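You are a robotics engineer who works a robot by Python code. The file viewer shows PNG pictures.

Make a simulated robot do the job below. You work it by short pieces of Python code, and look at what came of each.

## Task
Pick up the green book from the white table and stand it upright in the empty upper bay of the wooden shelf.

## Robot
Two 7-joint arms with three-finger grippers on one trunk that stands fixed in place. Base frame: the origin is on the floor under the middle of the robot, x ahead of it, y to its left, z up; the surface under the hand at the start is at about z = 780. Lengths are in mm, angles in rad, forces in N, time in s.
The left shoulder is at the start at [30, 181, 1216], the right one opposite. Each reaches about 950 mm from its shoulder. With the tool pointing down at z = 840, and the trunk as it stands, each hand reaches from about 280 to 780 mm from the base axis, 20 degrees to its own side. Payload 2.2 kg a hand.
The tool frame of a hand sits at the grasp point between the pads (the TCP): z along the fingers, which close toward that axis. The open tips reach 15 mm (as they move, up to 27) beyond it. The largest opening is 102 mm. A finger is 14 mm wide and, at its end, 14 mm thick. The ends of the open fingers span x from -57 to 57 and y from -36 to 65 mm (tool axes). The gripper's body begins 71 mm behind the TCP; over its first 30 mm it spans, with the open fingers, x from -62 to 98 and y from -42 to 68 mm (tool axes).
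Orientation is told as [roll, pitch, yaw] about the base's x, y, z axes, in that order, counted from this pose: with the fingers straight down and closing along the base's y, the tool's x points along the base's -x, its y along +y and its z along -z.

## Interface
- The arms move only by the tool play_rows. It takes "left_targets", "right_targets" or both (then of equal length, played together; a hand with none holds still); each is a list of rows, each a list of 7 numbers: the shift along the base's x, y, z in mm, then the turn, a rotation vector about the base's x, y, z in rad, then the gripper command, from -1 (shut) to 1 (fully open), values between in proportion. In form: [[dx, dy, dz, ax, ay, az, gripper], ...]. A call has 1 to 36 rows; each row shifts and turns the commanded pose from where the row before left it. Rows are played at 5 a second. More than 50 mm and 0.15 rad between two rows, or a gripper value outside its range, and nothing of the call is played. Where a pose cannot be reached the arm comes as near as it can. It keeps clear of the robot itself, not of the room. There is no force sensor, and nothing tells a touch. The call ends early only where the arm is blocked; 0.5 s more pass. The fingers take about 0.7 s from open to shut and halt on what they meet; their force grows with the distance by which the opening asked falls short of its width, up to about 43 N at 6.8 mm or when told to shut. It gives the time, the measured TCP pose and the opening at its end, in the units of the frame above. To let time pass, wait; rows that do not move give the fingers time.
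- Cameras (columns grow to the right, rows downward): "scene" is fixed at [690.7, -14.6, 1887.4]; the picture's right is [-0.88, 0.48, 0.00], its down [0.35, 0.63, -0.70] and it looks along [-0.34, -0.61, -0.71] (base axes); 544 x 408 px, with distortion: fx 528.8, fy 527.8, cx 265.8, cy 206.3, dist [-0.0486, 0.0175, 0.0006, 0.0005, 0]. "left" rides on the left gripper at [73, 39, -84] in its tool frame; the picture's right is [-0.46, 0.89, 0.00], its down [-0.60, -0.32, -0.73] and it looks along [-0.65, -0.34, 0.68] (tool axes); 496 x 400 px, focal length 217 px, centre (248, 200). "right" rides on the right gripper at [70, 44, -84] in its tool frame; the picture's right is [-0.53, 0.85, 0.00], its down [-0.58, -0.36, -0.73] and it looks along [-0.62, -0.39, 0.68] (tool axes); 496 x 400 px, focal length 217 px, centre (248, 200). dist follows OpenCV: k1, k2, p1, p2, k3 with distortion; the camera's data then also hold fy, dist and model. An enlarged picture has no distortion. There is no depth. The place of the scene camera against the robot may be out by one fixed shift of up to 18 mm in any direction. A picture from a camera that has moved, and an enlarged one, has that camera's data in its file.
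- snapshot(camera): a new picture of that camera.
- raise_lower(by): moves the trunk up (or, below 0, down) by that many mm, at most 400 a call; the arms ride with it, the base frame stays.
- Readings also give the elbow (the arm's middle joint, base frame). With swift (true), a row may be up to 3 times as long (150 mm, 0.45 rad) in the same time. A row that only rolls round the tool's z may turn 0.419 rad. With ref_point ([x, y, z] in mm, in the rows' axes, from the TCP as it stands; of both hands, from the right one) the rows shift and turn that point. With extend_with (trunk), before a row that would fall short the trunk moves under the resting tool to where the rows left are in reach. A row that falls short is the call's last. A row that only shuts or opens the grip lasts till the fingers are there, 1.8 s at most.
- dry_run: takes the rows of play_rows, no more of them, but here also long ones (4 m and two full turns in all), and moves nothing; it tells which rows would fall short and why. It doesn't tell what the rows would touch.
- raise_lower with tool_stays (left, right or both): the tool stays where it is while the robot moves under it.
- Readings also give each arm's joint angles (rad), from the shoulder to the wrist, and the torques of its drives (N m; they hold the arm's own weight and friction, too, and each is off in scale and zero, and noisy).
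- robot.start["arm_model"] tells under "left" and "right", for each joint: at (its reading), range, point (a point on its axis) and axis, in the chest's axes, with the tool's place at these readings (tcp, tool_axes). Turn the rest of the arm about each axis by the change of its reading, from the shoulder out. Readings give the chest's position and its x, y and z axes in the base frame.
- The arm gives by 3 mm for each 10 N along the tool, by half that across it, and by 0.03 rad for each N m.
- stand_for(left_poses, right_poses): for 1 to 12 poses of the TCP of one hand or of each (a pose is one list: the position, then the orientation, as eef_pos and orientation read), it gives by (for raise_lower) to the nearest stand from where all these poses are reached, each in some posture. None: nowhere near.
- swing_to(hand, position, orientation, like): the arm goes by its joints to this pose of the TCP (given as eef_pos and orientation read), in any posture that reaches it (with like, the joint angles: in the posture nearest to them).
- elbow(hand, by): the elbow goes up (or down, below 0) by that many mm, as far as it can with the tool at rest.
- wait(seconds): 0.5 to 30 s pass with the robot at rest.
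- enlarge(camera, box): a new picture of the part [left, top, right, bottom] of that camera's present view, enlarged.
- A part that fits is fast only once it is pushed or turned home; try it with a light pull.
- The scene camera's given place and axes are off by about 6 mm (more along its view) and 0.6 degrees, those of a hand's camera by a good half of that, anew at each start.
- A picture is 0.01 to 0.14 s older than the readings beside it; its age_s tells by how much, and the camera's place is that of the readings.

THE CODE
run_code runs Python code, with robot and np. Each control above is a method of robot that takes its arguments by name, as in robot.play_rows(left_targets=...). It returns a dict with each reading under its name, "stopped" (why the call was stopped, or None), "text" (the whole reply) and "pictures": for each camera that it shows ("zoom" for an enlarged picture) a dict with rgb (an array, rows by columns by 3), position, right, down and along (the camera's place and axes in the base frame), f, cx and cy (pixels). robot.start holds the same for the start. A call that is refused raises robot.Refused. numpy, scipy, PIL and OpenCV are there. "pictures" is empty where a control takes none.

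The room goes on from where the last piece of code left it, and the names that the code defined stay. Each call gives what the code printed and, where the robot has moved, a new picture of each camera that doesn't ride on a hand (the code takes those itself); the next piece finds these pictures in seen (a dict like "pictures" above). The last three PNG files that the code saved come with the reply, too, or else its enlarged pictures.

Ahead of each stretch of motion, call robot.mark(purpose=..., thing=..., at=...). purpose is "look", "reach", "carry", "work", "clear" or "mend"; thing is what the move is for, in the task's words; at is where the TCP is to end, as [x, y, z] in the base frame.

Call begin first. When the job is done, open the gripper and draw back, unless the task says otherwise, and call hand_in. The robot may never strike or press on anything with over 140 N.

Request:
begin()

```text
The code runs in /workdir/runs/start0.
time: 0.0
left_eef_pos: [569.0, -46.9, 1296.6]
left_orientation: [0.003, 0.002, 0.002]
left_grip_width: 100.0
left_joint angles: [-0.538, 0.794, -0.131, 1.129, -0.298, 1.534, 0.576]
left_joint torques: [-6.26, -25.9, -16.81, -6.56, -0.15, 0.3, 0.0]
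left_elbow: [267.2, 134.5, 1507.1]
right_eef_pos: [166.8, -588.5, 1305.2]
right_orientation: [0.003, 0.002, 0.001]
right_grip_width: 99.8
right_joint angles: [1.114, -0.311, 0.206, 1.576, -0.155, 1.354, -1.105]
right_joint torques: [-1.42, -13.48, -12.6, -8.5, -0.03, 0.23, 0.02]
right_elbow: [12.8, -274.3, 1572.4]
trunk travel left (down, up): [-300.0, 240.0]
chest position: [3.1, -2.0, 1214.7]
chest axes: [[1.0, 0.0002, -0.0022], [-0.0002, 1.0, 0.0017], [0.0022, -0.0017, 1.0]]
at 0 s; pictures: scene
```

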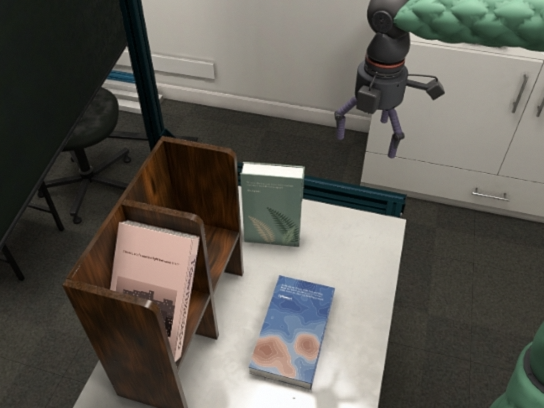

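```python
import numpy as np, json
from PIL import Image
print(robot.start.keys())
print(robot.start['arm_model'])
P={}
for c in ['scene','left','right']:
    r=robot.snapshot(camera=c)
    p=r['pictures'][c]; P[c]=p
    print(c,{k:v for k,v in p.items() if k!='rgb'})
    im=Image.fromarray(p['rgb']); im=im.resize((im.width*2,im.height*2),Image.LANCZOS); im.save(f'{c}0.png')
```

```text
dict_keys(['stopped', 'text', 'time', 'left_eef_pos', 'left_orientation', 'left_grip_width', 'left_joint angles', 'left_joint torques', 'left_elbow', 'right_eef_pos', 'right_orientation', 'right_grip_width', 'right_joint angles', 'right_joint torques', 'right_elbow', 'trunk travel left (down, up)', 'chest position', 'chest axes', 'pictures', 'arm_model'])
{'left': {'at': [-0.53774, 0.79465, -0.1316, 1.1294, -0.29915, 1.53432, 0.57666], 'range': [[-2.25147, 2.25147], [-1.46608, 2.05949], [-0.45379, 1.65806], [0.03491, 2.56563], [-2.86234, 2.86234], [-2.00713, 2.00713], [-3.00197, 3.00197]], 'point': [[27.6, 125.6, -156.2], [27.3, 183.3, 1.1], [141.7, 164.3, 148.0], [266.1, 137.2, 290.5], [365.8, 85.7, 323.2], [562.8, -42.3, 315.6], [563.0, -42.5, 245.6]], 'axis': [[-0.0021, 0.3445, 0.9388], [0.5128, 0.8063, -0.2947], [0.5128, 0.8063, -0.2947], [0.5128, 0.8063, -0.2947], [-0.838, 0.5448, 0.0323], [0.5451, 0.8384, -0.0002], [-0.0034, 0.0025, 1.0]], 'slides': [False, False, False, False, False, False, False], 'tcp': [563.5, -42.8, 87.1], 'tool_axes': [[-1.0, -0.0002, -0.0034], [-0.0002, 1.0, -0.0025], [0.0034, -0.0025, -1.0]]}, 'right': {'at': [1.11317, -0.31137, 0.20647, 1.5769, -0.15499, 1.35455, -1.1041], 'range': [[-2.25147, 2.25147], [-1.46608, 2.05949], [-0.45379, 1.65806], [0.03491, 2.56563], [-2.86234, 2.86234], [-2.00713, 2.00713], [-3.00197, 3.00197]], 'point': [[27.6, -122.0, -155.7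], [27.3, -179.2, 1.7], [1.5, -191.6, 186.7], [9.2, -271.9, 359.9], [56.1, -378.2, 373.3], [159.6, -583.3, 323.7], [159.8, -583.4, 253.7]], 'axis': [[0.0021, 0.3413, -0.94], [0.8967, 0.4153, 0.1528], [0.8967, 0.4153, 0.1528], [0.8967, 0.4153, 0.1528], [0.4402, -0.8728, -0.2109], [0.8931, 0.45, 0.0019], [0.0034, -0.0025, -1.0]], 'slides': [False, False, False, False, False, False, False], 'tcp': [160.4, -583.8, 95.2], 'tool_axes': [[-1.0, 0.0, -0.0034], [0.0, 1.0, -0.0025], [0.0034, -0.0025, -1.0]]}}
scene {'position': array([ 690.7,  -14.6, 1887.4]), 'right': array([-0.8755,  0.4833,  0.    ]), 'down': array([ 0.3456,  0.6259, -0.6991]), 'along': array([-0.3379, -0.6121, -0.715 ]), 'f': 528.8, 'cx': 265.8, 'cy': 206.3, 'fy': 527.8, 'dist': array([-0.0486,  0.0175,  0.0006,  0.0005,  0.    ]), 'model': 'radial', 'age_s': 0.018}
left {'position': array([ 495.3,   -8.4, 1381.8]), 'right': array([ 4.648e-01,  8.854e-01, -8.000e-04]), 'down': array([ 0.6064, -0.3177,  0.7289]), 'along': array([ 0.6451, -0.3392, -0.6846]), 'f': 217.2, 'cx': 248.0, 'cy': 200.0, 'age_s': 0.02}
right {'position': array([  96.3, -544.3, 1391.3]), 'right': array([5.335e-01, 8.457e-01, 6.000e-04]), 'down': array([ 0.5772, -0.3646,  0.7307]), 'along': array([ 0.6182, -0.3895, -0.6827]), 'f': 217.2, 'cx': 248.0, 'cy': 200.0, 'age_s': 0.028}
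at 0 s; pictures: scene0.png, left0.png, right0.png
```

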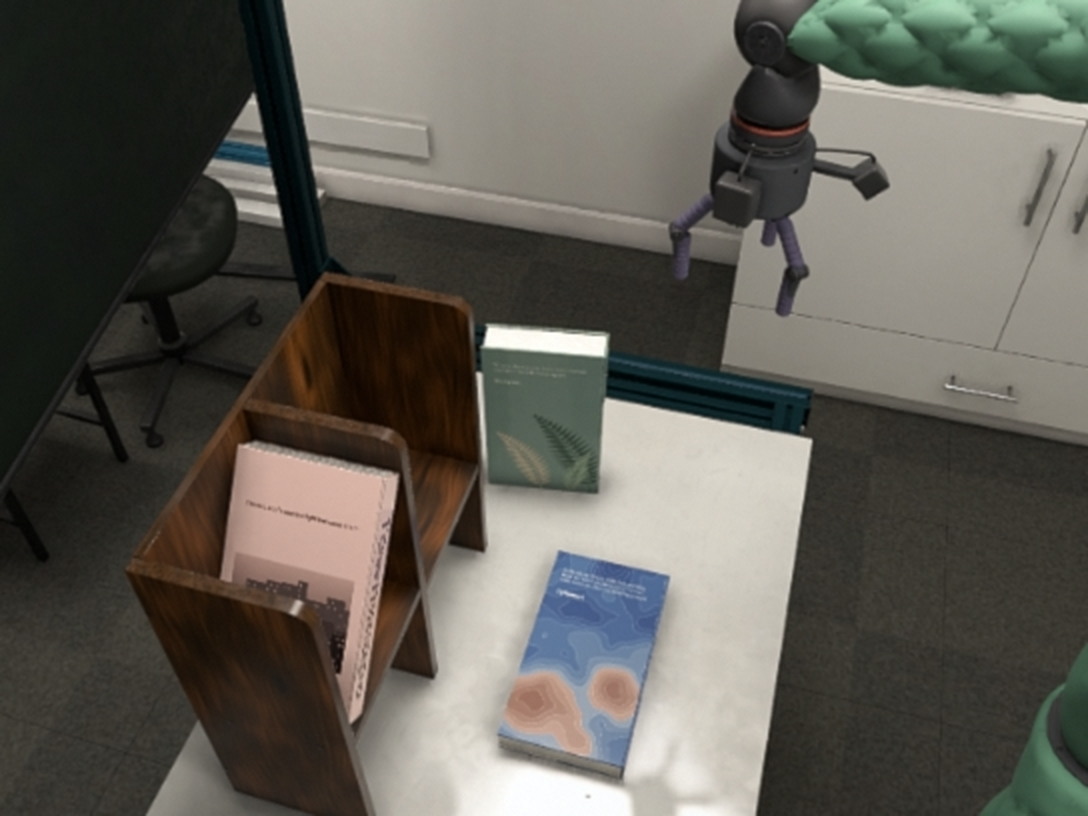

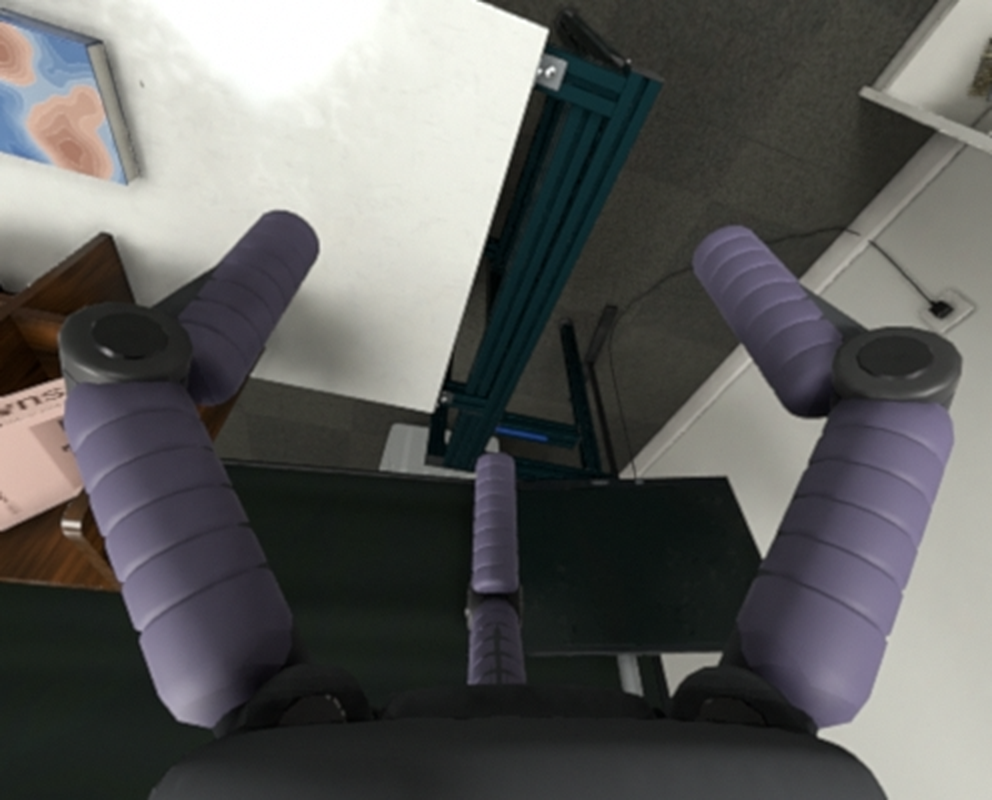

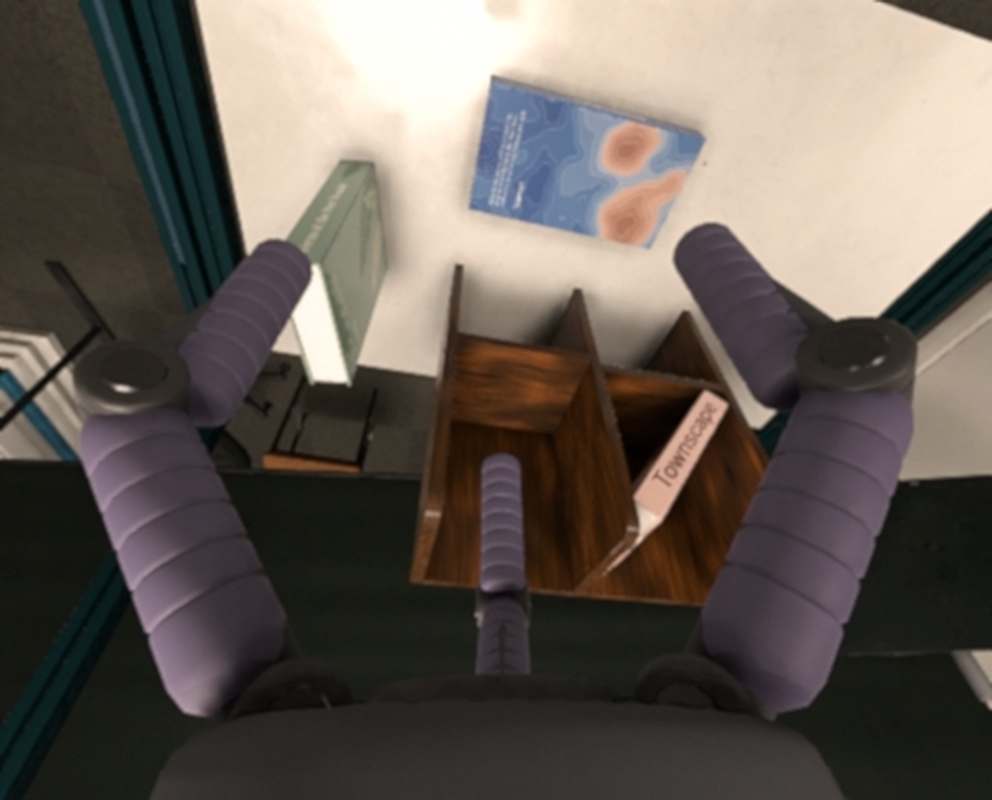

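```python
Z={}
def zoom(name,cam,box):
    r=robot.enlarge(camera=cam,box=box)
    p=r['pictures']['zoom']; Z[name]=p
    print(name,p['rgb'].shape,{k:v for k,v in p.items() if k!='rgb'})
    Image.fromarray(p['rgb']).save(name+'.png')
    return p
zoom('s_book','scene',[220,150,330,260])
zoom('r_book','right',[120,70,250,200])
zoom('s_shelf','scene',[90,120,260,290])
```

```text
s_book (410, 544, 3) {'position': array([ 690.7,  -14.6, 1887.4]), 'right': array([-0.8755,  0.4833,  0.    ]), 'down': array([ 0.3456,  0.6259, -0.6991]), 'along': array([-0.3379, -0.6121, -0.715 ]), 'f': 1963.6, 'cx': 237.8, 'cy': 209.7, 'age_s': 0.018}
r_book (400, 496, 3) {'position': array([  96.3, -544.3, 1391.3]), 'right': array([5.335e-01, 8.457e-01, 6.000e-04]), 'down': array([ 0.5772, -0.3646,  0.7307]), 'along': array([ 0.6182, -0.3895, -0.6827]), 'f': 668.2, 'cx': 441.8, 'cy': 400.0, 'age_s': 0.028}
s_shelf (410, 544, 3) {'position': array([ 690.7,  -14.6, 1887.4]), 'right': array([-0.8755,  0.4833,  0.    ]), 'down': array([ 0.3456,  0.6259, -0.6991]), 'along': array([-0.3379, -0.6121, -0.715 ]), 'f': 1262.8, 'cx': 490.3, 'cy': 208.0, 'age_s': 0.018}
at 0 s; pictures: s_book.png, r_book.png, s_shelf.png
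```

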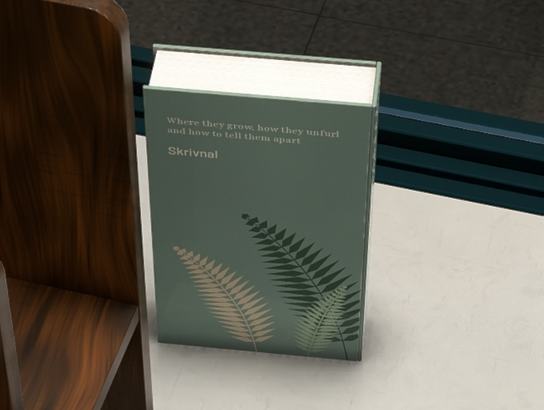

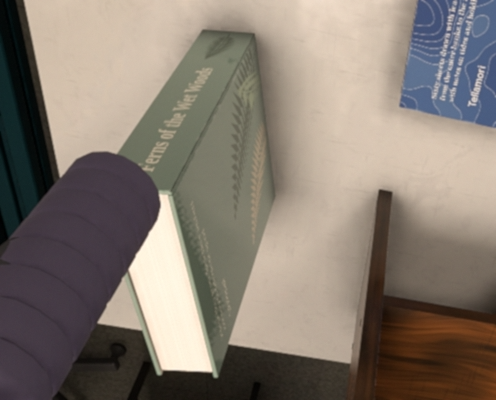

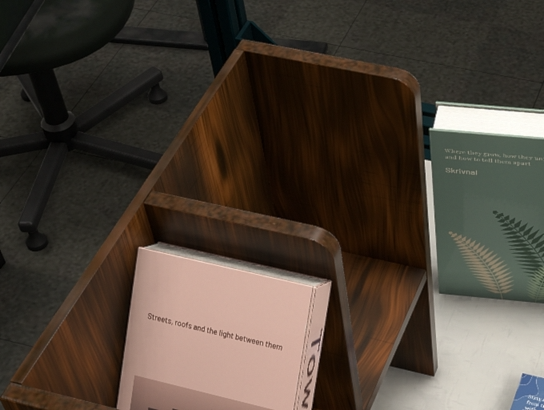

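```python
def up(name,k=2):
    im=Image.fromarray(Z[name]['rgb']); im.resize((im.width*k,im.height*k),Image.LANCZOS).save(name+'.png')
zoom('r_shelf','right',[190,120,370,310]); up('r_shelf')
zoom('s_shelf2','scene',[50,230,270,408]); up('s_shelf2')
up('s_shelf')
```

```text
r_shelf (400, 496, 3) {'position': array([  96.3, -544.3, 1391.3]), 'right': array([5.335e-01, 8.457e-01, 6.000e-04]), 'down': array([ 0.5772, -0.3646,  0.7307]), 'along': array([ 0.6182, -0.3895, -0.6827]), 'f': 457.2, 'cx': 180.6, 'cy': 168.4, 'age_s': 0.028}
s_shelf2 (410, 544, 3) {'position': array([ 690.7,  -14.6, 1887.4]), 'right': array([-0.8755,  0.4833,  0.    ]), 'down': array([ 0.3456,  0.6259, -0.6991]), 'along': array([-0.3379, -0.6121, -0.715 ]), 'f': 1196.4, 'cx': 514.8, 'cy': -53.9, 'age_s': 0.018}
at 0 s; pictures: r_shelf.png, s_shelf2.png, s_shelf.png
```

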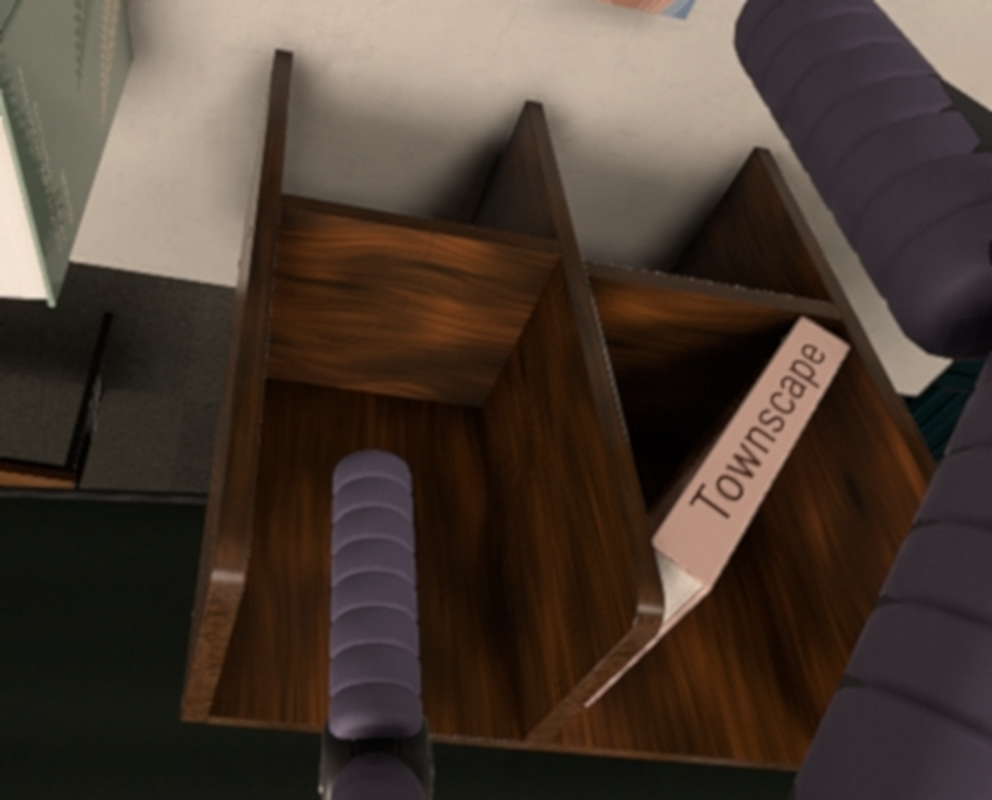

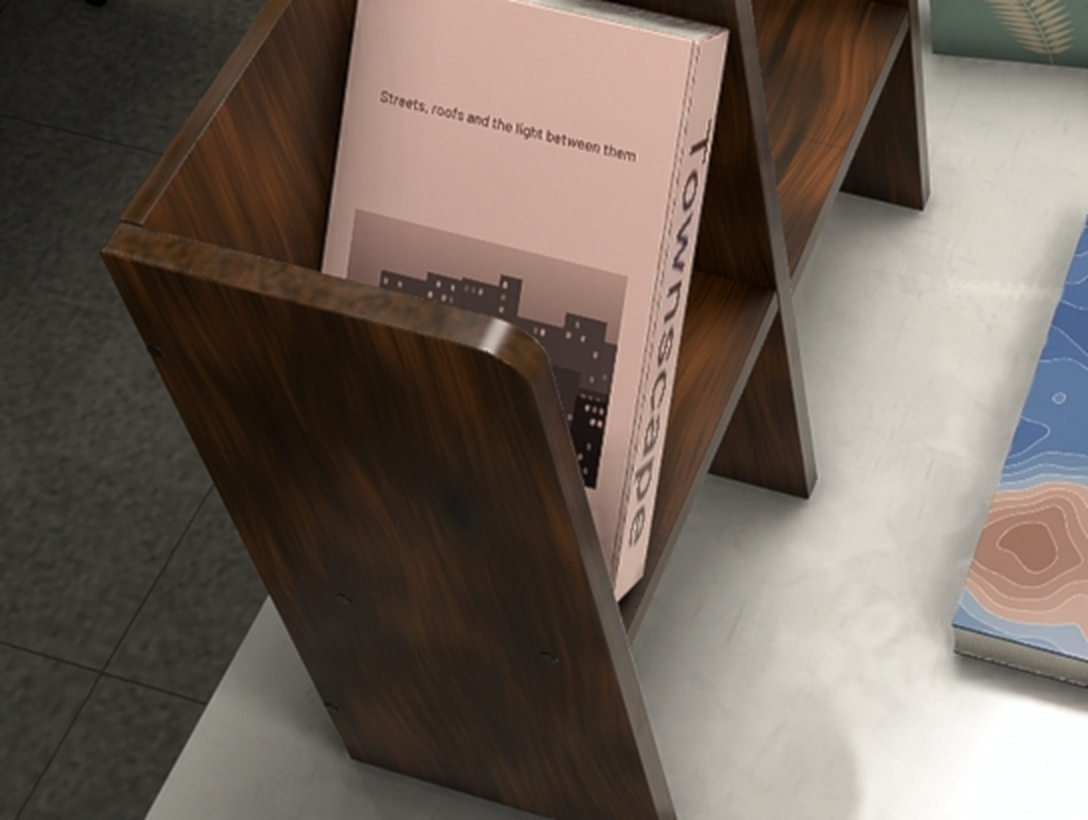

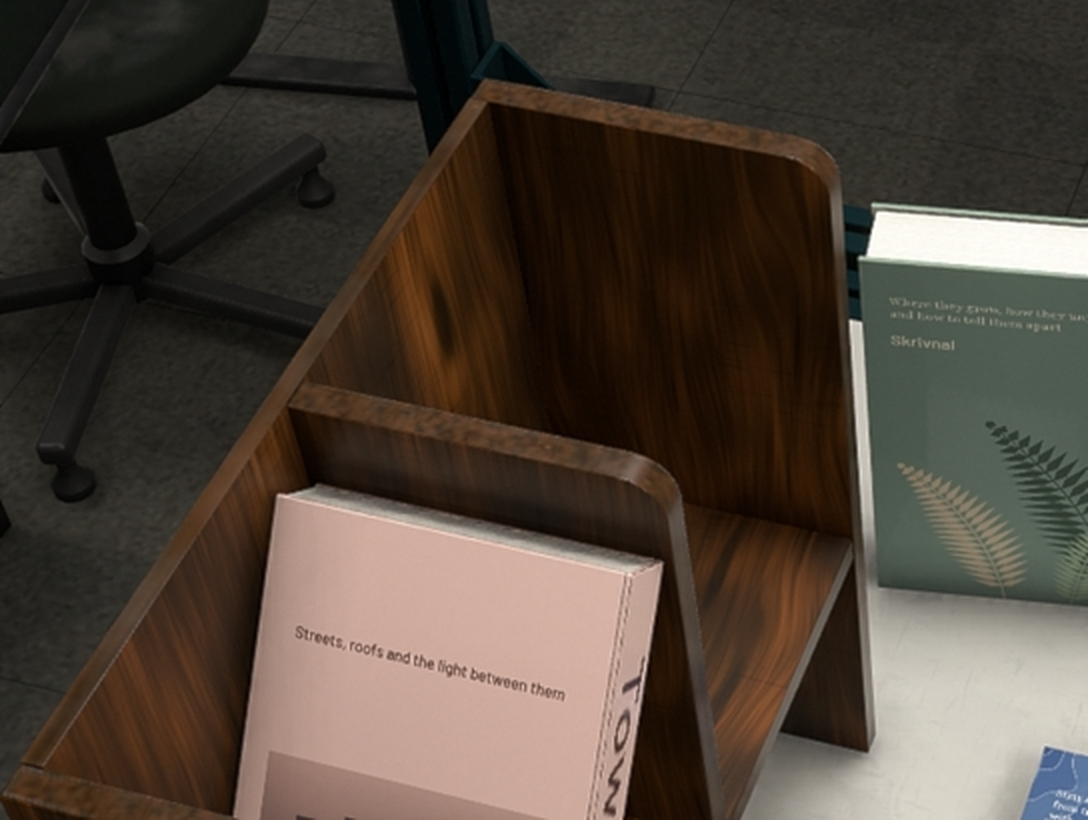

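```python
def ray(p,u,v):
    d=p['along']+p['right']*(u-p['cx'])/p['f']+p['down']*(v-p['cy'])/p.get('fy',p['f'])
    return np.array(p['position'],float),d/np.linalg.norm(d)
def onz(p,u,v,z):
    o,d=ray(p,u,v); return o+d*(z-o[2])/d[2]
def tri(*obs):
    A=np.zeros((3,3));b=np.zeros(3);R=[]
    for p,u,v in obs:
        o,d=ray(p,u,v);M=np.eye(3)-np.outer(d,d);A+=M;b+=M@o;R.append((o,M))
    x=np.linalg.solve(A,b)
    return x.round(1),[round(float(np.linalg.norm(M@(x-o))),1) for o,M in R]
def proj(p,X):
    d=np.array(X,float)-p['position']; z=d@p['along']
    return np.array([p['cx']+p['f']*(d@p['right'])/z,p['cy']+p.get('fy',p['f'])*(d@p['down'])/z])
sb,rb,ss,rs,s2=Z['s_book'],Z['r_book'],Z['s_shelf'],Z['r_shelf'],Z['s_shelf2']
print('book')
print('top, fore, near cover',tri((sb,143.5,87),(rb,217,377)))
print('top, fore, far cover',tri((sb,153.5,44.5),(rb,159,375)))
print('top, spine, near cover',tri((sb,378,106),(rb,172,192)))
print('bot, spine, near',tri((sb,362,360),(rb,255,34)))
print('bot, fore, near',tri((sb,158,342),(rb,275,195)))
print('shelf')
h=lambda p,u,v:(p,u/2,v/2)
print('right side foot front inner',tri(h(ss,868,751),h(rs,293,52)))
print('divider foot front',tri(h(s2,809,498),h(rs,542,103)))
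print('board front right',tri(h(ss,851,541),h(rs,281,210)))
print('top back right outer',tri(h(ss,484,81),h(rs,182,719)))
print('top back right inner',tri(h(ss,489,102),h(rs,209,716)))
print('top back divider right',tri(h(ss,304,383),h(rs,527,738)))
print('pink top spine corner L',tri(h(s2,700,38),h(rs,709,588)))
for z in [780]:
    for nm,o in [('foot',h(ss,868,751)),('foot',h(rs,293,52)),('div',h(s2,809,498)),('div',h(rs,542,103)),('left',h(rs,770,151)),('bs',(sb,362,360)),('bs',(rb,255,34)),('bs far',(rb,203,30)),('bf',(sb,158,342)),('bf',(rb,275,195))]:
        print(nm,onz(*o,z).round(1))
```

```text
book
top, fore, near cover (array([ 295.3, -856.8, 1052.8]), [2.7, 2.7])
top, fore, far cover (array([ 271.4, -889.1, 1054. ]), [2.6, 2.6])
top, spine, near cover (array([ 177.2, -767.3, 1056.5]), [3.4, 3.4])
bot, spine, near (array([ 176.5, -769.3,  808. ]), [4.7, 4.7])
bot, fore, near (array([ 294.2, -857.1,  803.8]), [3.5, 3.5])
shelf
right side foot front inner (array([ 351.7, -759.2,  802.5]), [4.4, 4.4])
divider foot front (array([ 485.3, -627.7,  799.2]), [5.1, 5.1])
board front right (array([ 354.8, -758.7,  974.4]), [4.8, 4.8])
top back right outer (array([ 458.5, -881.7, 1208.1]), [2.9, 2.9])
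top back right inner (array([ 462.1, -866.5, 1208.5]), [2.9, 2.9])
top back divider right (array([ 586.2, -742.7, 1206. ]), [3.0, 3.0])
pink top spine corner L (array([ 509. , -612.4, 1185.9]), [3.6, 3.6])
foot [ 343.8 -769.5  780. ]
foot [ 364. -772.  780.]
div [ 480.  -633.1  780. ]
div [ 501.4 -635.   780. ]
left [ 640.3 -498.2  780. ]
bs [ 162.1 -783.5  780. ]
bs [ 182.6 -784.9  780. ]
bs far [ 157.  -819.6  780. ]
bf [ 285.2 -871.3  780. ]
bf [ 303.8 -873.7  780. ]
at 0 s; pictures: none, as the robot has not moved
```

```python
zoom('l_blue','left',[0,0,130,130]); up('l_blue')
zoom('r_blue','right',[225,25,365,138]); up('r_blue')
zoom('s_blue','scene',[220,265,380,395]); up('s_blue')
```

```text
l_blue (400, 496, 3) {'position': array([ 495.3,   -8.4, 1381.8]), 'right': array([ 4.648e-01,  8.854e-01, -8.000e-04]), 'down': array([ 0.6064, -0.3177,  0.7289]), 'along': array([ 0.6451, -0.3392, -0.6846]), 'f': 668.2, 'cx': 763.1, 'cy': 615.4, 'age_s': 0.02}
r_blue (400, 496, 3) {'position': array([  96.3, -544.3, 1391.3]), 'right': array([5.335e-01, 8.457e-01, 6.000e-04]), 'down': array([ 0.5772, -0.3646,  0.7307]), 'along': array([ 0.6182, -0.3895, -0.6827]), 'f': 768.7, 'cx': 81.6, 'cy': 619.5, 'age_s': 0.028}
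s_blue (410, 544, 3) {'position': array([ 690.7,  -14.6, 1887.4]), 'right': array([-0.8755,  0.4833,  0.    ]), 'down': array([ 0.3456,  0.6259, -0.6991]), 'along': array([-0.3379, -0.6121, -0.715 ]), 'f': 1646.8, 'cx': 164.6, 'cy': -183.4, 'age_s': 0.018}
at 0 s; pictures: l_blue.png, r_blue.png, s_blue.png
```

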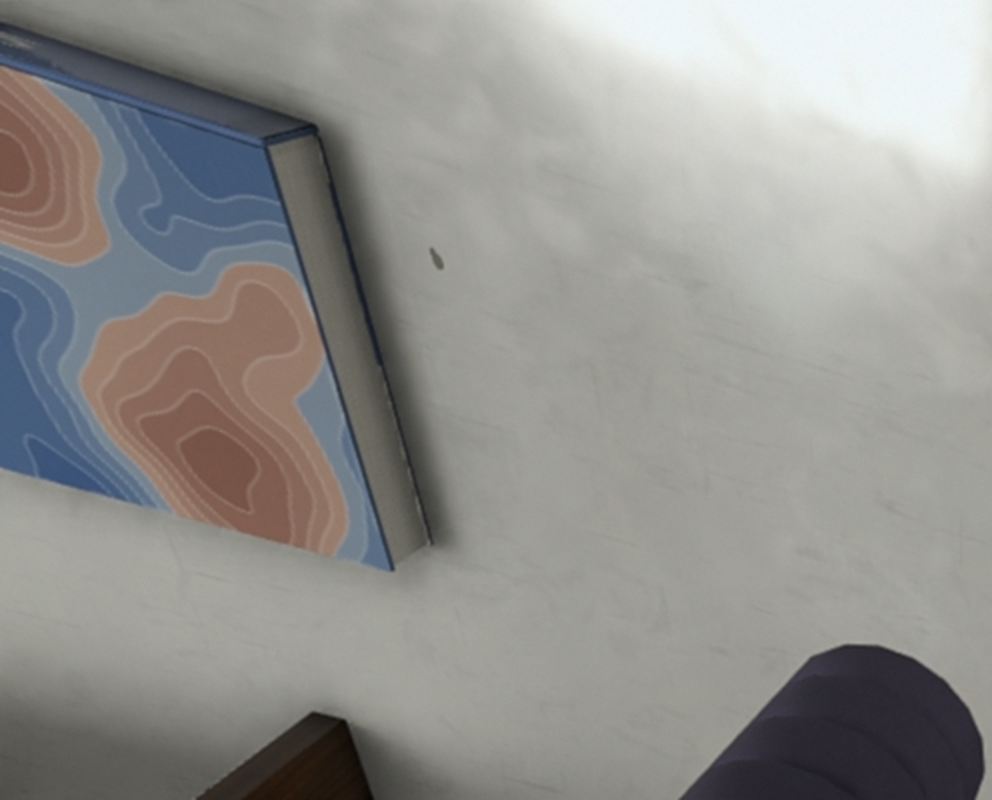

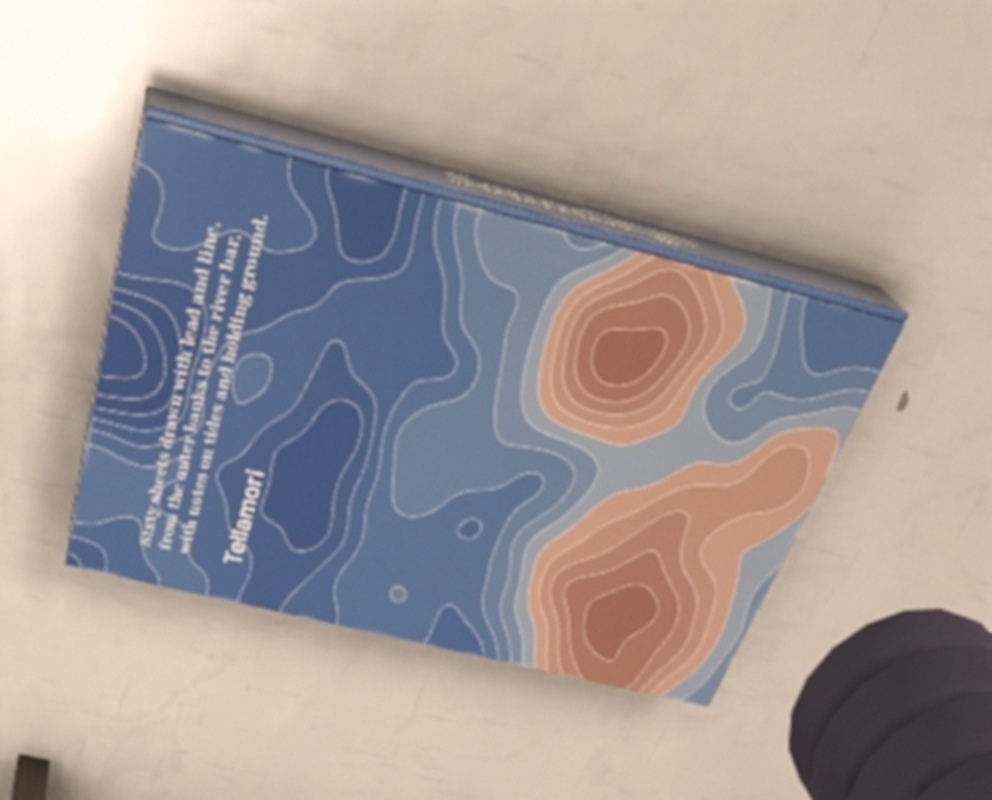

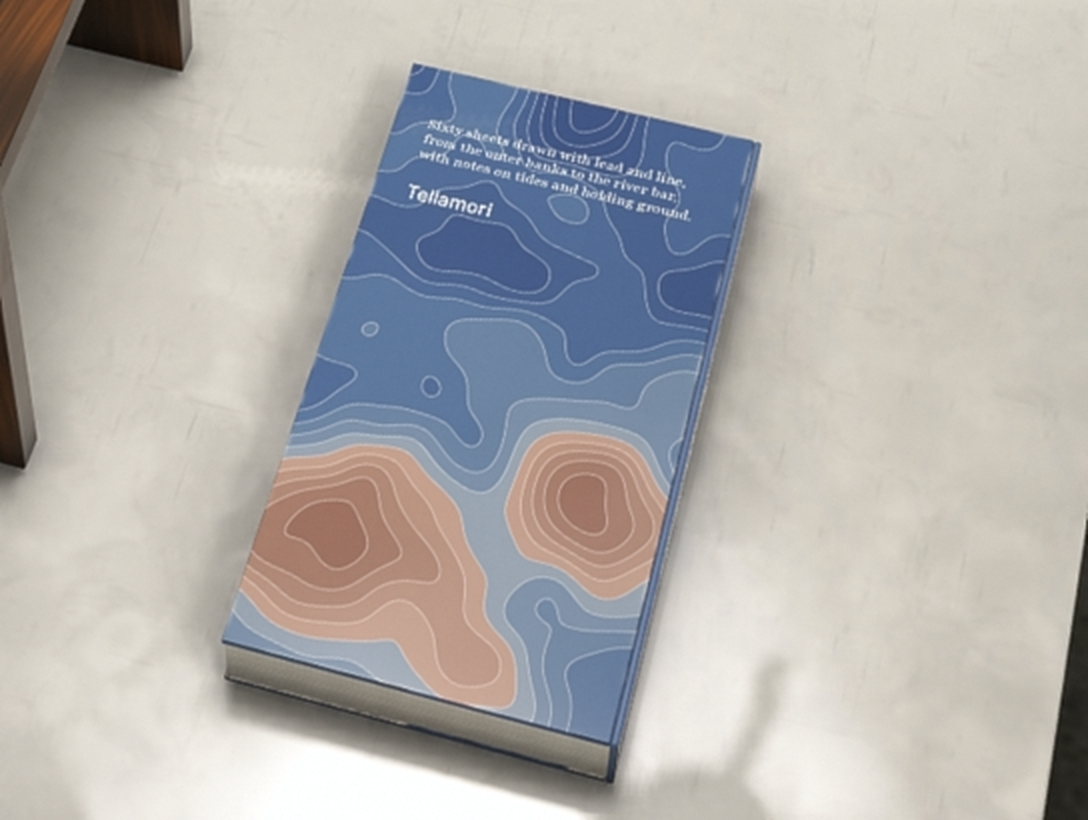

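```python
zoom('s_grip','scene',[320,50,470,170]); up('s_grip')
zoom('l_shelf','left',[0,100,160,310]); up('l_shelf')
zoom('r_fing','right',[0,80,496,400]); up('r_fing')
```

```text
s_grip (410, 544, 3) {'position': array([ 690.7,  -14.6, 1887.4]), 'right': array([-0.8755,  0.4833,  0.    ]), 'down': array([ 0.3456,  0.6259, -0.6991]), 'along': array([-0.3379, -0.6121, -0.715 ]), 'f': 1775.2, 'cx': -165.5, 'cy': 531.6, 'age_s': 0.018}
l_shelf (400, 496, 3) {'position': array([ 495.3,   -8.4, 1381.8]), 'right': array([ 4.648e-01,  8.854e-01, -8.000e-04]), 'down': array([ 0.6064, -0.3177,  0.7289]), 'along': array([ 0.6451, -0.3392, -0.6846]), 'f': 413.6, 'cx': 472.4, 'cy': 190.5, 'age_s': 0.02}
r_fing (400, 496, 3) {'position': array([  96.3, -544.3, 1391.3]), 'right': array([5.335e-01, 8.457e-01, 6.000e-04]), 'down': array([ 0.5772, -0.3646,  0.7307]), 'along': array([ 0.6182, -0.3895, -0.6827]), 'f': 217.2, 'cx': 248.0, 'cy': 200.0, 'age_s': 0.028}
at 0 s; pictures: s_grip.png, l_shelf.png, r_fing.png
```

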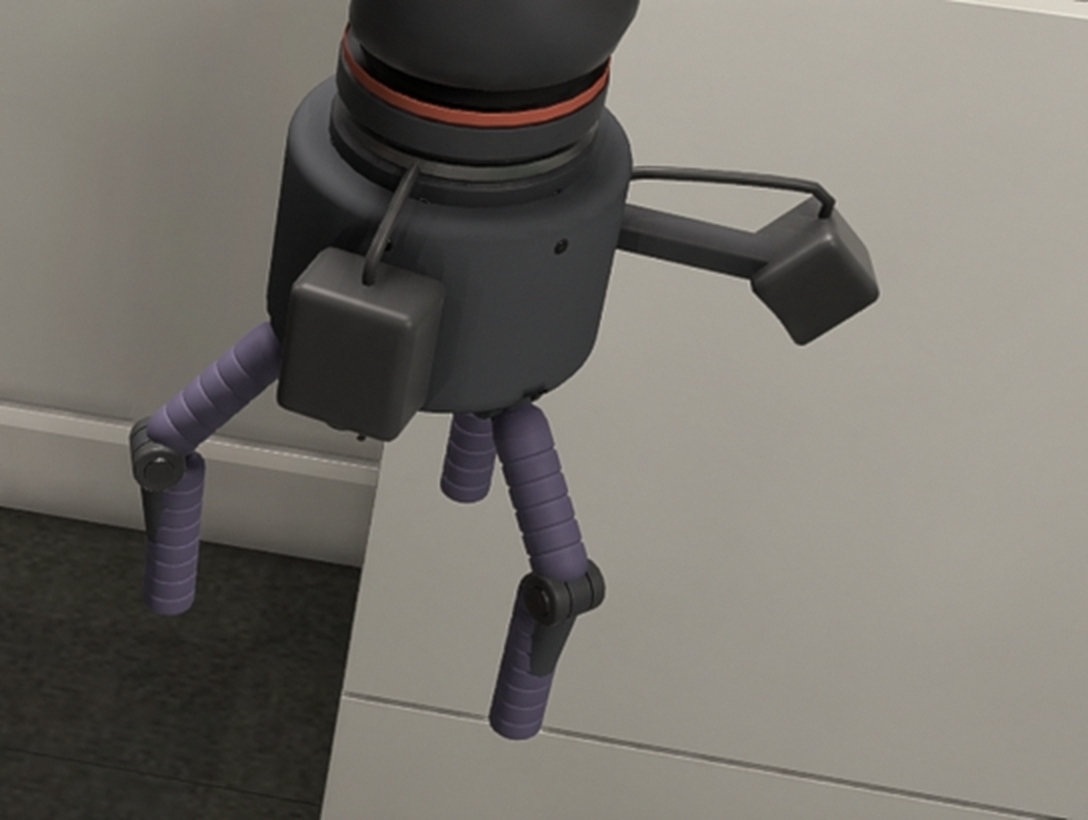

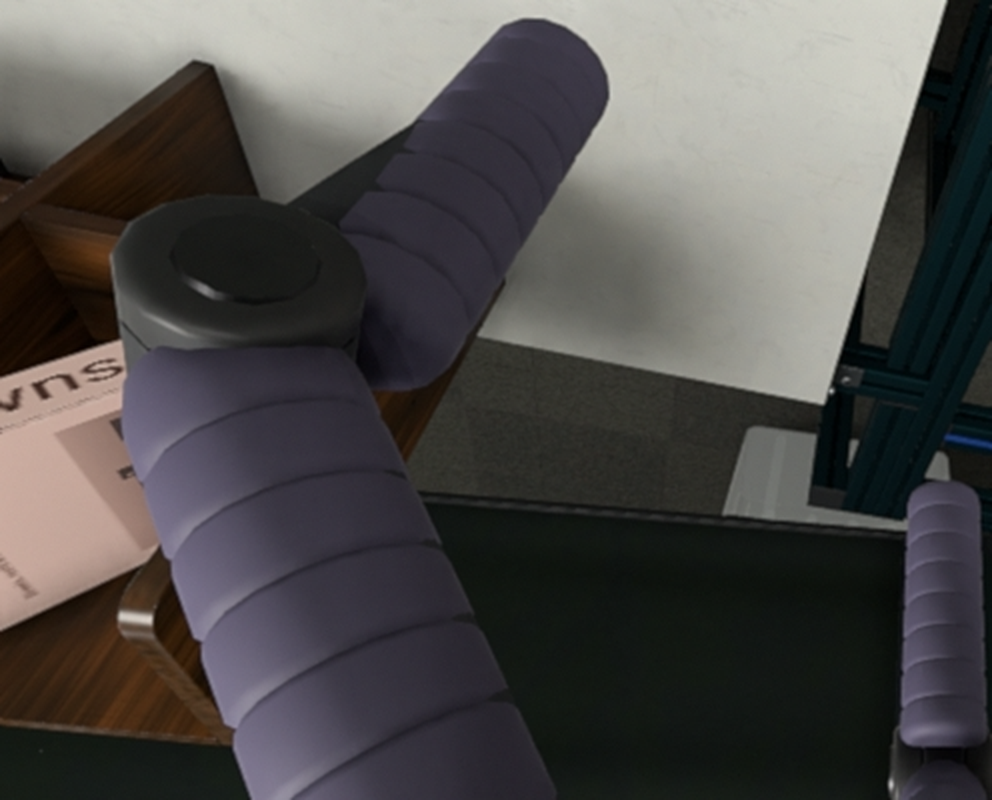

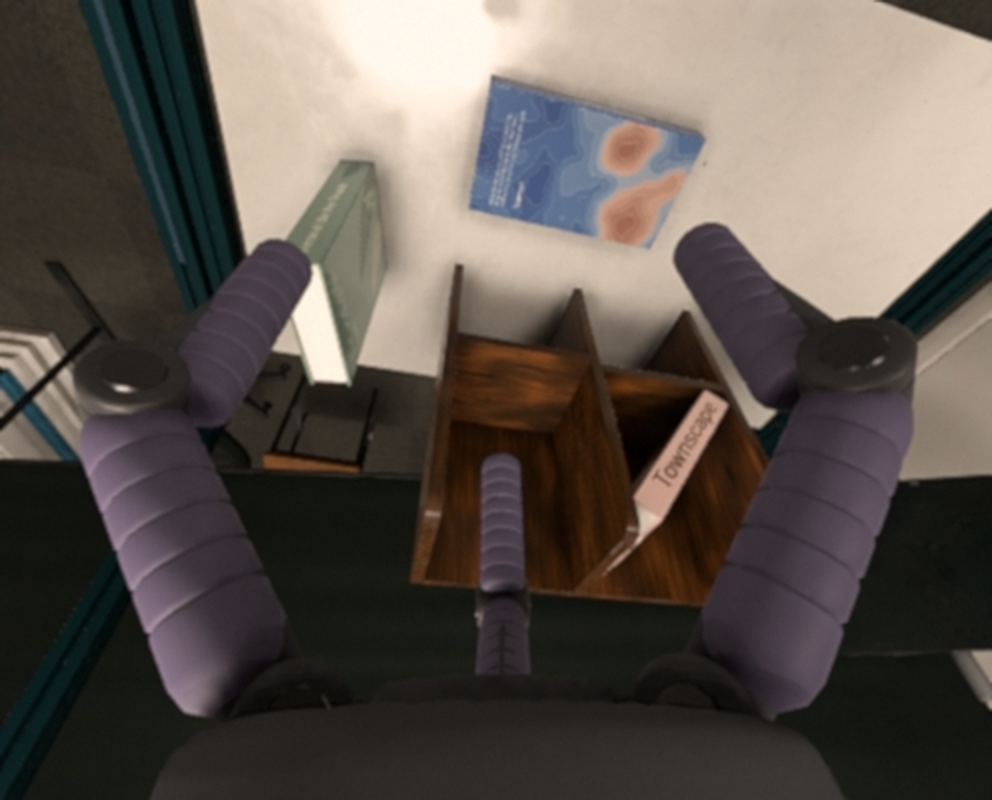

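```python
from scipy.spatial.transform import Rotation as Rot
from scipy.optimize import least_squares
zoom('s_spot','scene',[260,360,340,408]); up('s_spot')
R0=np.diag([-1.,1,-1])
def Rtool(o): return Rot.from_euler('xyz',o).as_matrix()@R0
S=robot.start
Rr=Rtool(S['right_orientation']); pr=np.array(S['right_eef_pos'])
for t in [(-50,-29,12),(0,58,12),(50,-29,12)]:
    print(t,2*proj(Z['s_grip'],pr+Rr@np.array(t)), 2*proj(P['right'],pr+Rr@np.array(t)), 2*proj(P['left'],np.array(S['left_eef_pos'])+Rtool(S['left_orientation'])@np.array(t)))
lb,rbl,sbl=Z['l_blue'],Z['r_blue'],Z['s_blue']
print('A LR',tri(h(lb,392,571),h(rbl,709,705)),'all',tri(h(lb,392,571),h(rbl,709,705),h(sbl,222,641)))
print('B LR',tri(h(lb,262,141),h(rbl,907,316)),'all',tri(h(lb,262,141),h(rbl,907,316),h(sbl,617,746)))
print('spot LR',tri(h(lb,436,258),h(rbl,903,401)))
print('foot LR',tri(h(lb,346,721),h(rs,770,151)))
zoom('s_book2','scene',[235,155,315,215]); up('s_book2')
up('r_book')
```

```text
s_spot (410, 544, 3) {'position': array([ 690.7,  -14.6, 1887.4]), 'right': array([-0.8755,  0.4833,  0.    ]), 'down': array([ 0.3456,  0.6259, -0.6991]), 'along': array([-0.3379, -0.6121, -0.715 ]), 'f': 3569.8, 'cx': 39.7, 'cy': -1003.5, 'age_s': 0.018}
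(-50, -29, 12) [128.7756593  596.02612843] [502.12455707 462.30752326] [490.72922731 465.2805268 ]
(0, 58, 12) [479.37752525 720.04013932] [699.59444956 251.25182084] [704.85487161 269.08731363]
(50, -29, 12) [427.58621742 487.02440584] [291.01779292 266.88527405] [294.01585741 254.94551887]
A LR (array([ 470.1, -520.1,  811.8]), [2.0, 2.0]) all (array([ 464.1, -517.5,  818.4]), [6.1, 5.1, 7.7])
B LR (array([ 368.1, -419.6,  811.6]), [2.4, 2.4]) all (array([ 363.5, -418.4,  817.1]), [5.1, 5.4, 7.5])
spot LR (array([ 410.3, -420.9,  781.1]), [2.5, 2.5])
foot LR (array([ 504.5, -503.1,  917.9]), [11.5, 11.5])
s_book2 (410, 544, 3) {'position': array([ 690.7,  -14.6, 1887.4]), 'right': array([-0.8755,  0.4833,  0.    ]), 'down': array([ 0.3456,  0.6259, -0.6991]), 'along': array([-0.3379, -0.6121, -0.715 ]), 'f': 3592.3, 'cx': 209.3, 'cy': 349.7, 'age_s': 0.018}
at 0 s; pictures: s_spot.png, s_book2.png, r_book.png
```

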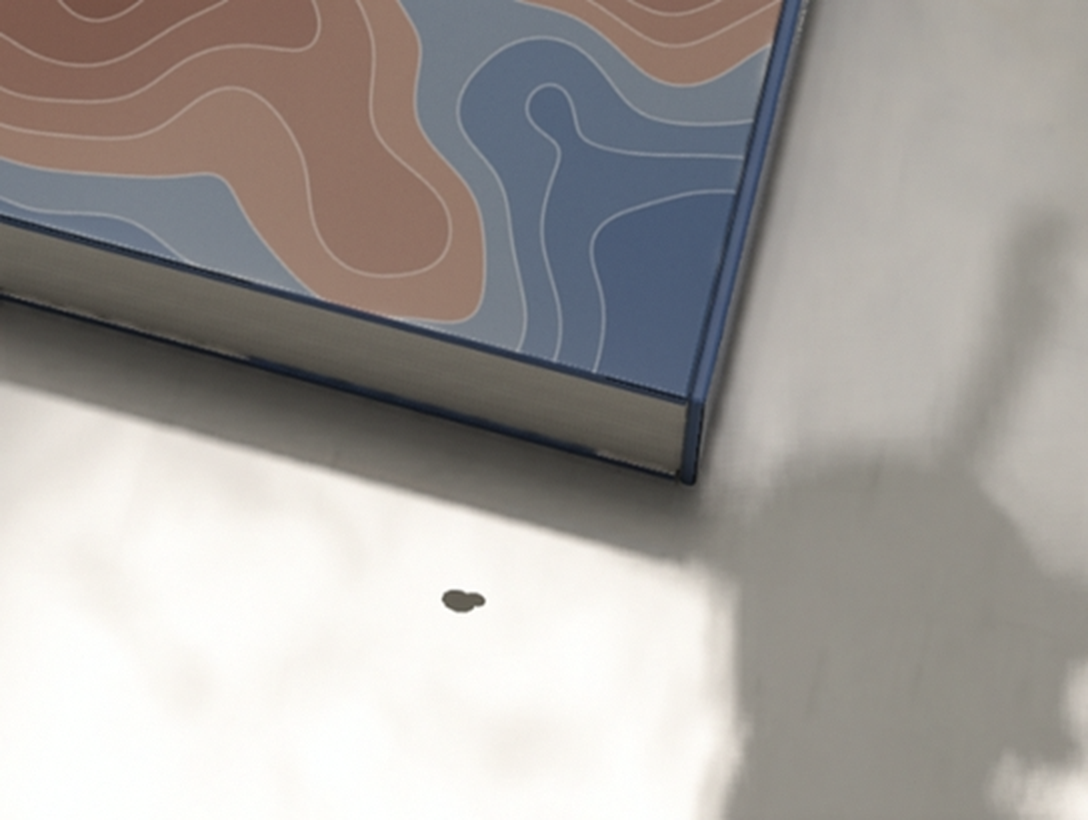

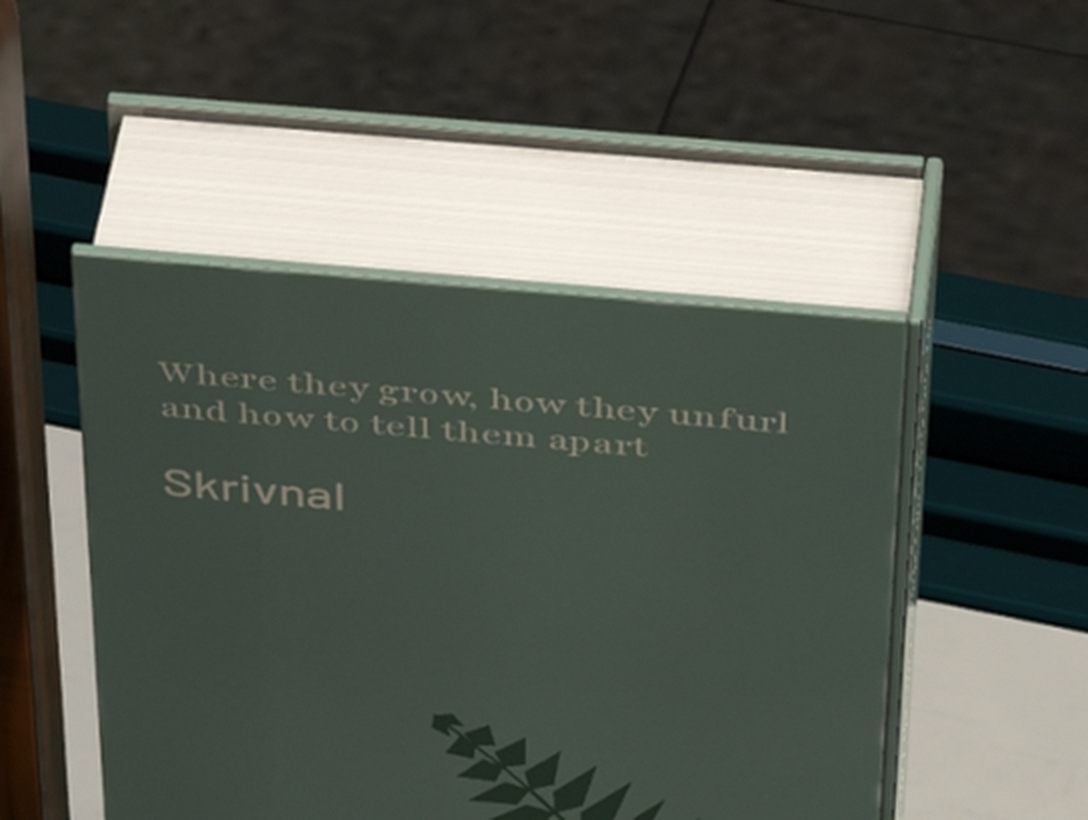

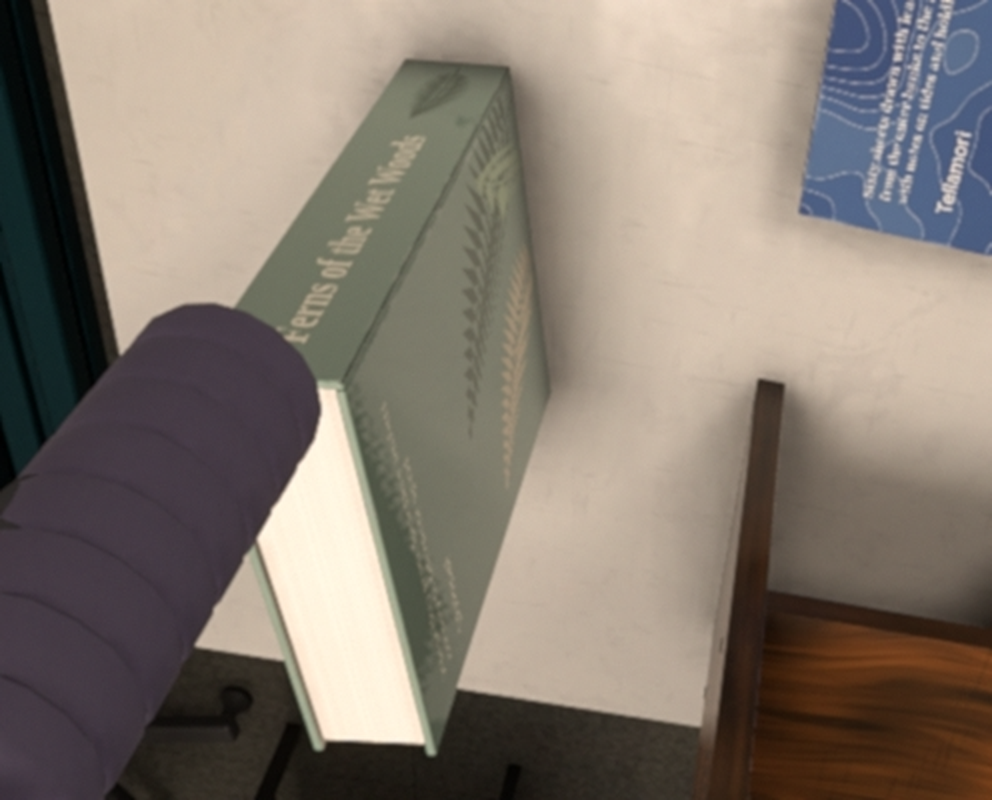

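```python
sb2,ssp,sg=Z['s_book2'],Z['s_spot'],Z['s_grip']
# free points: name -> list of (camname,pic,u,v) in zoom px
def H(c,p,u,v): return (c,p,u/2,v/2)
free={
'A':[H('l',lb,392,571),H('r',rbl,709,705),H('s',sbl,222,641)],
'B':[H('l',lb,262,141),H('r',rbl,907,316),H('s',sbl,617,746)],
'C':[H('r',rbl,66,564),H('s',sbl,413,64)],
'D':[H('r',rbl,146,109),H('s',sbl,760,143)],
'E':[H('r',rbl,398,594),H('s',sbl,370,328)],
'F':[H('r',rbl,469,528),H('s',sbl,430,386)],
'G':[H('l',lb,152,217),H('r',rbl,741,399),H('s',sbl,545,607)],
'spot':[H('l',lb,436,258),H('r',rbl,903,401),H('s',ssp,463,601)],
}
# book model: origin = bottom spine centre; axes u (depth), v (left), z ; params x,y,yaw,W,T,Hh
bookobs=[ # (fu,fv,fz)
((1,.5,1),[H('s',sb2,72,251),H('r',rb,437,755)]),
((1,-.5,1),[H('s',sb2,109,93),H('r',rb,314,750)]),
((0,.5,1),[H('s',sb2,923,323),H('r',rb,344,382)]),
((0,-.5,1),[H('s',sb2,943,158)]),
((0,.5,0),[('s',sb,362,360),H('r',rb,510,67)]),
((0,-.5,0),[H('r',rb,406,60)]),
((1,.5,0),[('s',sb,158,342),H('r',rb,550,392)]),
]
# shelf model: origin= front inner bottom corner of right side; u depth, v left. params x,y,yaw,Wb,t,Din,zb,Ht,tb
def shelfpts(q):
    Wb,t,Din,zb,Ht,tb=q
    return [
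((0,0,0),[H('s',sbl,182,70),H('r',rbl,49,760),H('r',rs,293,52),H('s',ss,868,751)]),
((0,-t,0),[H('s',sbl,192,51),H('r',rbl,19,755)]),
((0,Wb+t,0),[H('s',sbl,24,467),H('r',rs,542,103),H('l',lb,346,721)]),
((0,Wb,0),[H('s',sbl,37,440),H('r',rs,526,101),H('l',lb,314,712)]),
((0,2*Wb+2*t,0),[H('r',rs,770,151)]),
((0,0,zb),[H('s',ss,851,541),H('r',rs,281,210)]),
((0,Wb,zb),[H('r',rs,560,256)]),
((0,Wb+t,zb),[H('s',s2,777,291)]),
((Din,Wb,zb),[H('r',rs,483,406)]),
((Din,0,zb),[H('r',rs,266,379)]),
((Din+tb,-t,Ht),[H('s',ss,484,81),H('r',rs,182,719)]),
((Din,0,Ht),[H('s',ss,489,102)]),
((Din,Wb,Ht),[H('s',ss,304,383)]),
((Din,Wb+t,Ht),[H('s',ss,291,405)]),
((Din+tb,2*Wb+2*t,Ht),[H('s',s2,102,254)]),
]
tips=[((-50,-29,10),(170,595)),((0,58,10),(516,718)),((50,-29,10),(465,482))]
def corr(p,c):
    Rm=Rot.from_rotvec(c[3:]).as_matrix(); q=dict(p)
    q['position']=p['position']+c[:3]
    for k in ['right','down','along']: q[k]=Rm@p[k]
    return q
def frame(x,y,yaw,z): 
    return lambda u,v,w: np.array([x+u*np.cos(yaw)-v*np.sin(yaw),y+u*np.sin(yaw)+v*np.cos(yaw),z+w])
names=list(free)
def unpack(x):
    C={'s':x[0:6],'r':x[6:12],'l':x[12:18]}
    return C,x[18],x[19:25],x[25:34],x[34:].reshape(-1,3)
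def res(x,verbose=False):
    C,zt,bk,sh,F=unpack(x); out=[]
    def add(X,obs,tag):
        for c,p,u,v in obs:
            e=(proj(corr(p,C[c]),X)-[u,v]); out.extend(e/1.0)
            if verbose and np.abs(e).max()>1.3: print(tag,c,e.round(1))
    for n,X in zip(names,F): add(X,free[n],n)
    out.append((F[names.index('spot')][2]-zt)/0.3)
    fb=frame(*bk[:3],zt)
    for (a,b,c),obs in bookobs: add(fb(a*bk[3],b*bk[4],c*bk[5]),obs,('book',a,b,c))
    fs=frame(*sh[:3],zt)
    for X,obs in shelfpts(sh[3:]): add(fs(*X),obs,('shelf',np.round(X)))
    for t,(u,v) in tips:
        out.extend((proj(corr(sg,C['s']),pr+Rr@np.array(t))-[u/2,v/2])/4)
    out.extend(C['s'][:3]/10); out.extend(C['s'][3:]/0.007)
    for c in 'rl': out.extend(C[c][:3]/2.5); out.extend(C[c][3:]/0.005)
    out.append((zt-780)/5)
    return np.array(out)
x0=np.r_[np.zeros(18),780,170,-800,-0.64,150,42,255,360,-772,-0.79,175,14,150,175,410,8,np.array([tri(*[o[1:] for o in free[n]])[0] for n in names]).ravel()]
sol=least_squares(res,x0,x_scale='jac',loss='soft_l1')
C,zt,bk,sh,F=unpack(sol.x); res(sol.x,True)
np.set_printoptions(suppress=True,precision=4)
print(C);print('table',zt);print('book',bk);print('shelf',sh);print(dict(zip(names,F.round(1))))
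cov=np.linalg.inv(sol.jac.T@sol.jac); print(np.sqrt(np.diag(cov))[18:34])
```

```text
G l [-0.   1.6]
('shelf', array([  0., -13.,   0.])) s [-0.7 -2.1]
('shelf', array([  0.,   0., 180.])) s [ 0.3 -2.6]
('shelf', array([  0., 193., 180.])) s [0.7 6.5]
('shelf', array([155.,   0., 180.])) r [-10.2  -2.6]
('shelf', array([155., 193., 421.])) s [-1.4  0.7]
{'s': array([ 2.5089,  3.8784, 19.4217,  0.0052, -0.0139,  0.0075]), 'r': array([ 0.472 , -0.6577, -0.1236,  0.0035, -0.0006,  0.0043]), 'l': array([ 2.6291, -1.6916, -1.374 ,  0.0003, -0.0032, -0.0002])}
table 781.5078350049972
book [ 171.0633 -799.2044   -0.6271  151.7989   43.2789  257.4575]
shelf [ 365.4756 -768.3429   -0.7813  179.7411   13.0948  154.783   180.0292
  421.4432    8.9674]
{'A': array([ 473.2, -518.3,  811.7]), 'B': array([ 371. , -418. ,  811.1]), 'C': array([ 289.2, -705.7,  810.9]), 'D': array([ 186.8, -604.8,  811. ]), 'E': array([ 365.3, -604.7,  812.3]), 'F': array([ 357.3, -571.9,  811.5]), 'G': array([ 365.9, -473.4,  812.7]), 'spot': array([ 413.4, -419.2,  781.5])}
[3.6954 1.9552 2.6065 0.0051 0.9411 0.5544 1.6049 2.0674 2.7136 0.0049
 1.2804 0.5429 1.3538 1.9056 2.6794 0.9468]
at 0 s; pictures: none, as the robot has not moved
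```

```python
zoom('s_board','scene',[195,215,255,315]); up('s_board')
zoom('r_board','right',[215,155,315,225]); 
im=Z['r_board']['rgb'].astype(float); im=(255*(im/255)**0.6).astype(np.uint8)
Image.fromarray(im).resize((992,800),Image.LANCZOS).save('r_board.png')
im=Z['s_board']['rgb'].astype(float); im=(255*(im/255)**0.6).astype(np.uint8)
Image.fromarray(im).resize((1088,820),Image.LANCZOS).save('s_board.png')
```

```text
s_board (410, 544, 3) {'position': array([ 690.7,  -14.6, 1887.4]), 'right': array([-0.8755,  0.4833,  0.    ]), 'down': array([ 0.3456,  0.6259, -0.6991]), 'along': array([-0.3379, -0.6121, -0.715 ]), 'f': 2156.2, 'cx': 438.6, 'cy': -35.8, 'age_s': 0.018}
r_board (400, 496, 3) {'position': array([  96.3, -544.3, 1391.3]), 'right': array([0.5335, 0.8457, 0.0006]), 'down': array([ 0.5772, -0.3646,  0.7307]), 'along': array([ 0.6182, -0.3895, -0.6827]), 'f': 1077.1, 'cx': 163.7, 'cy': 249.6, 'age_s': 0.028}
at 0 s; pictures: r_board.png, s_board.png
```

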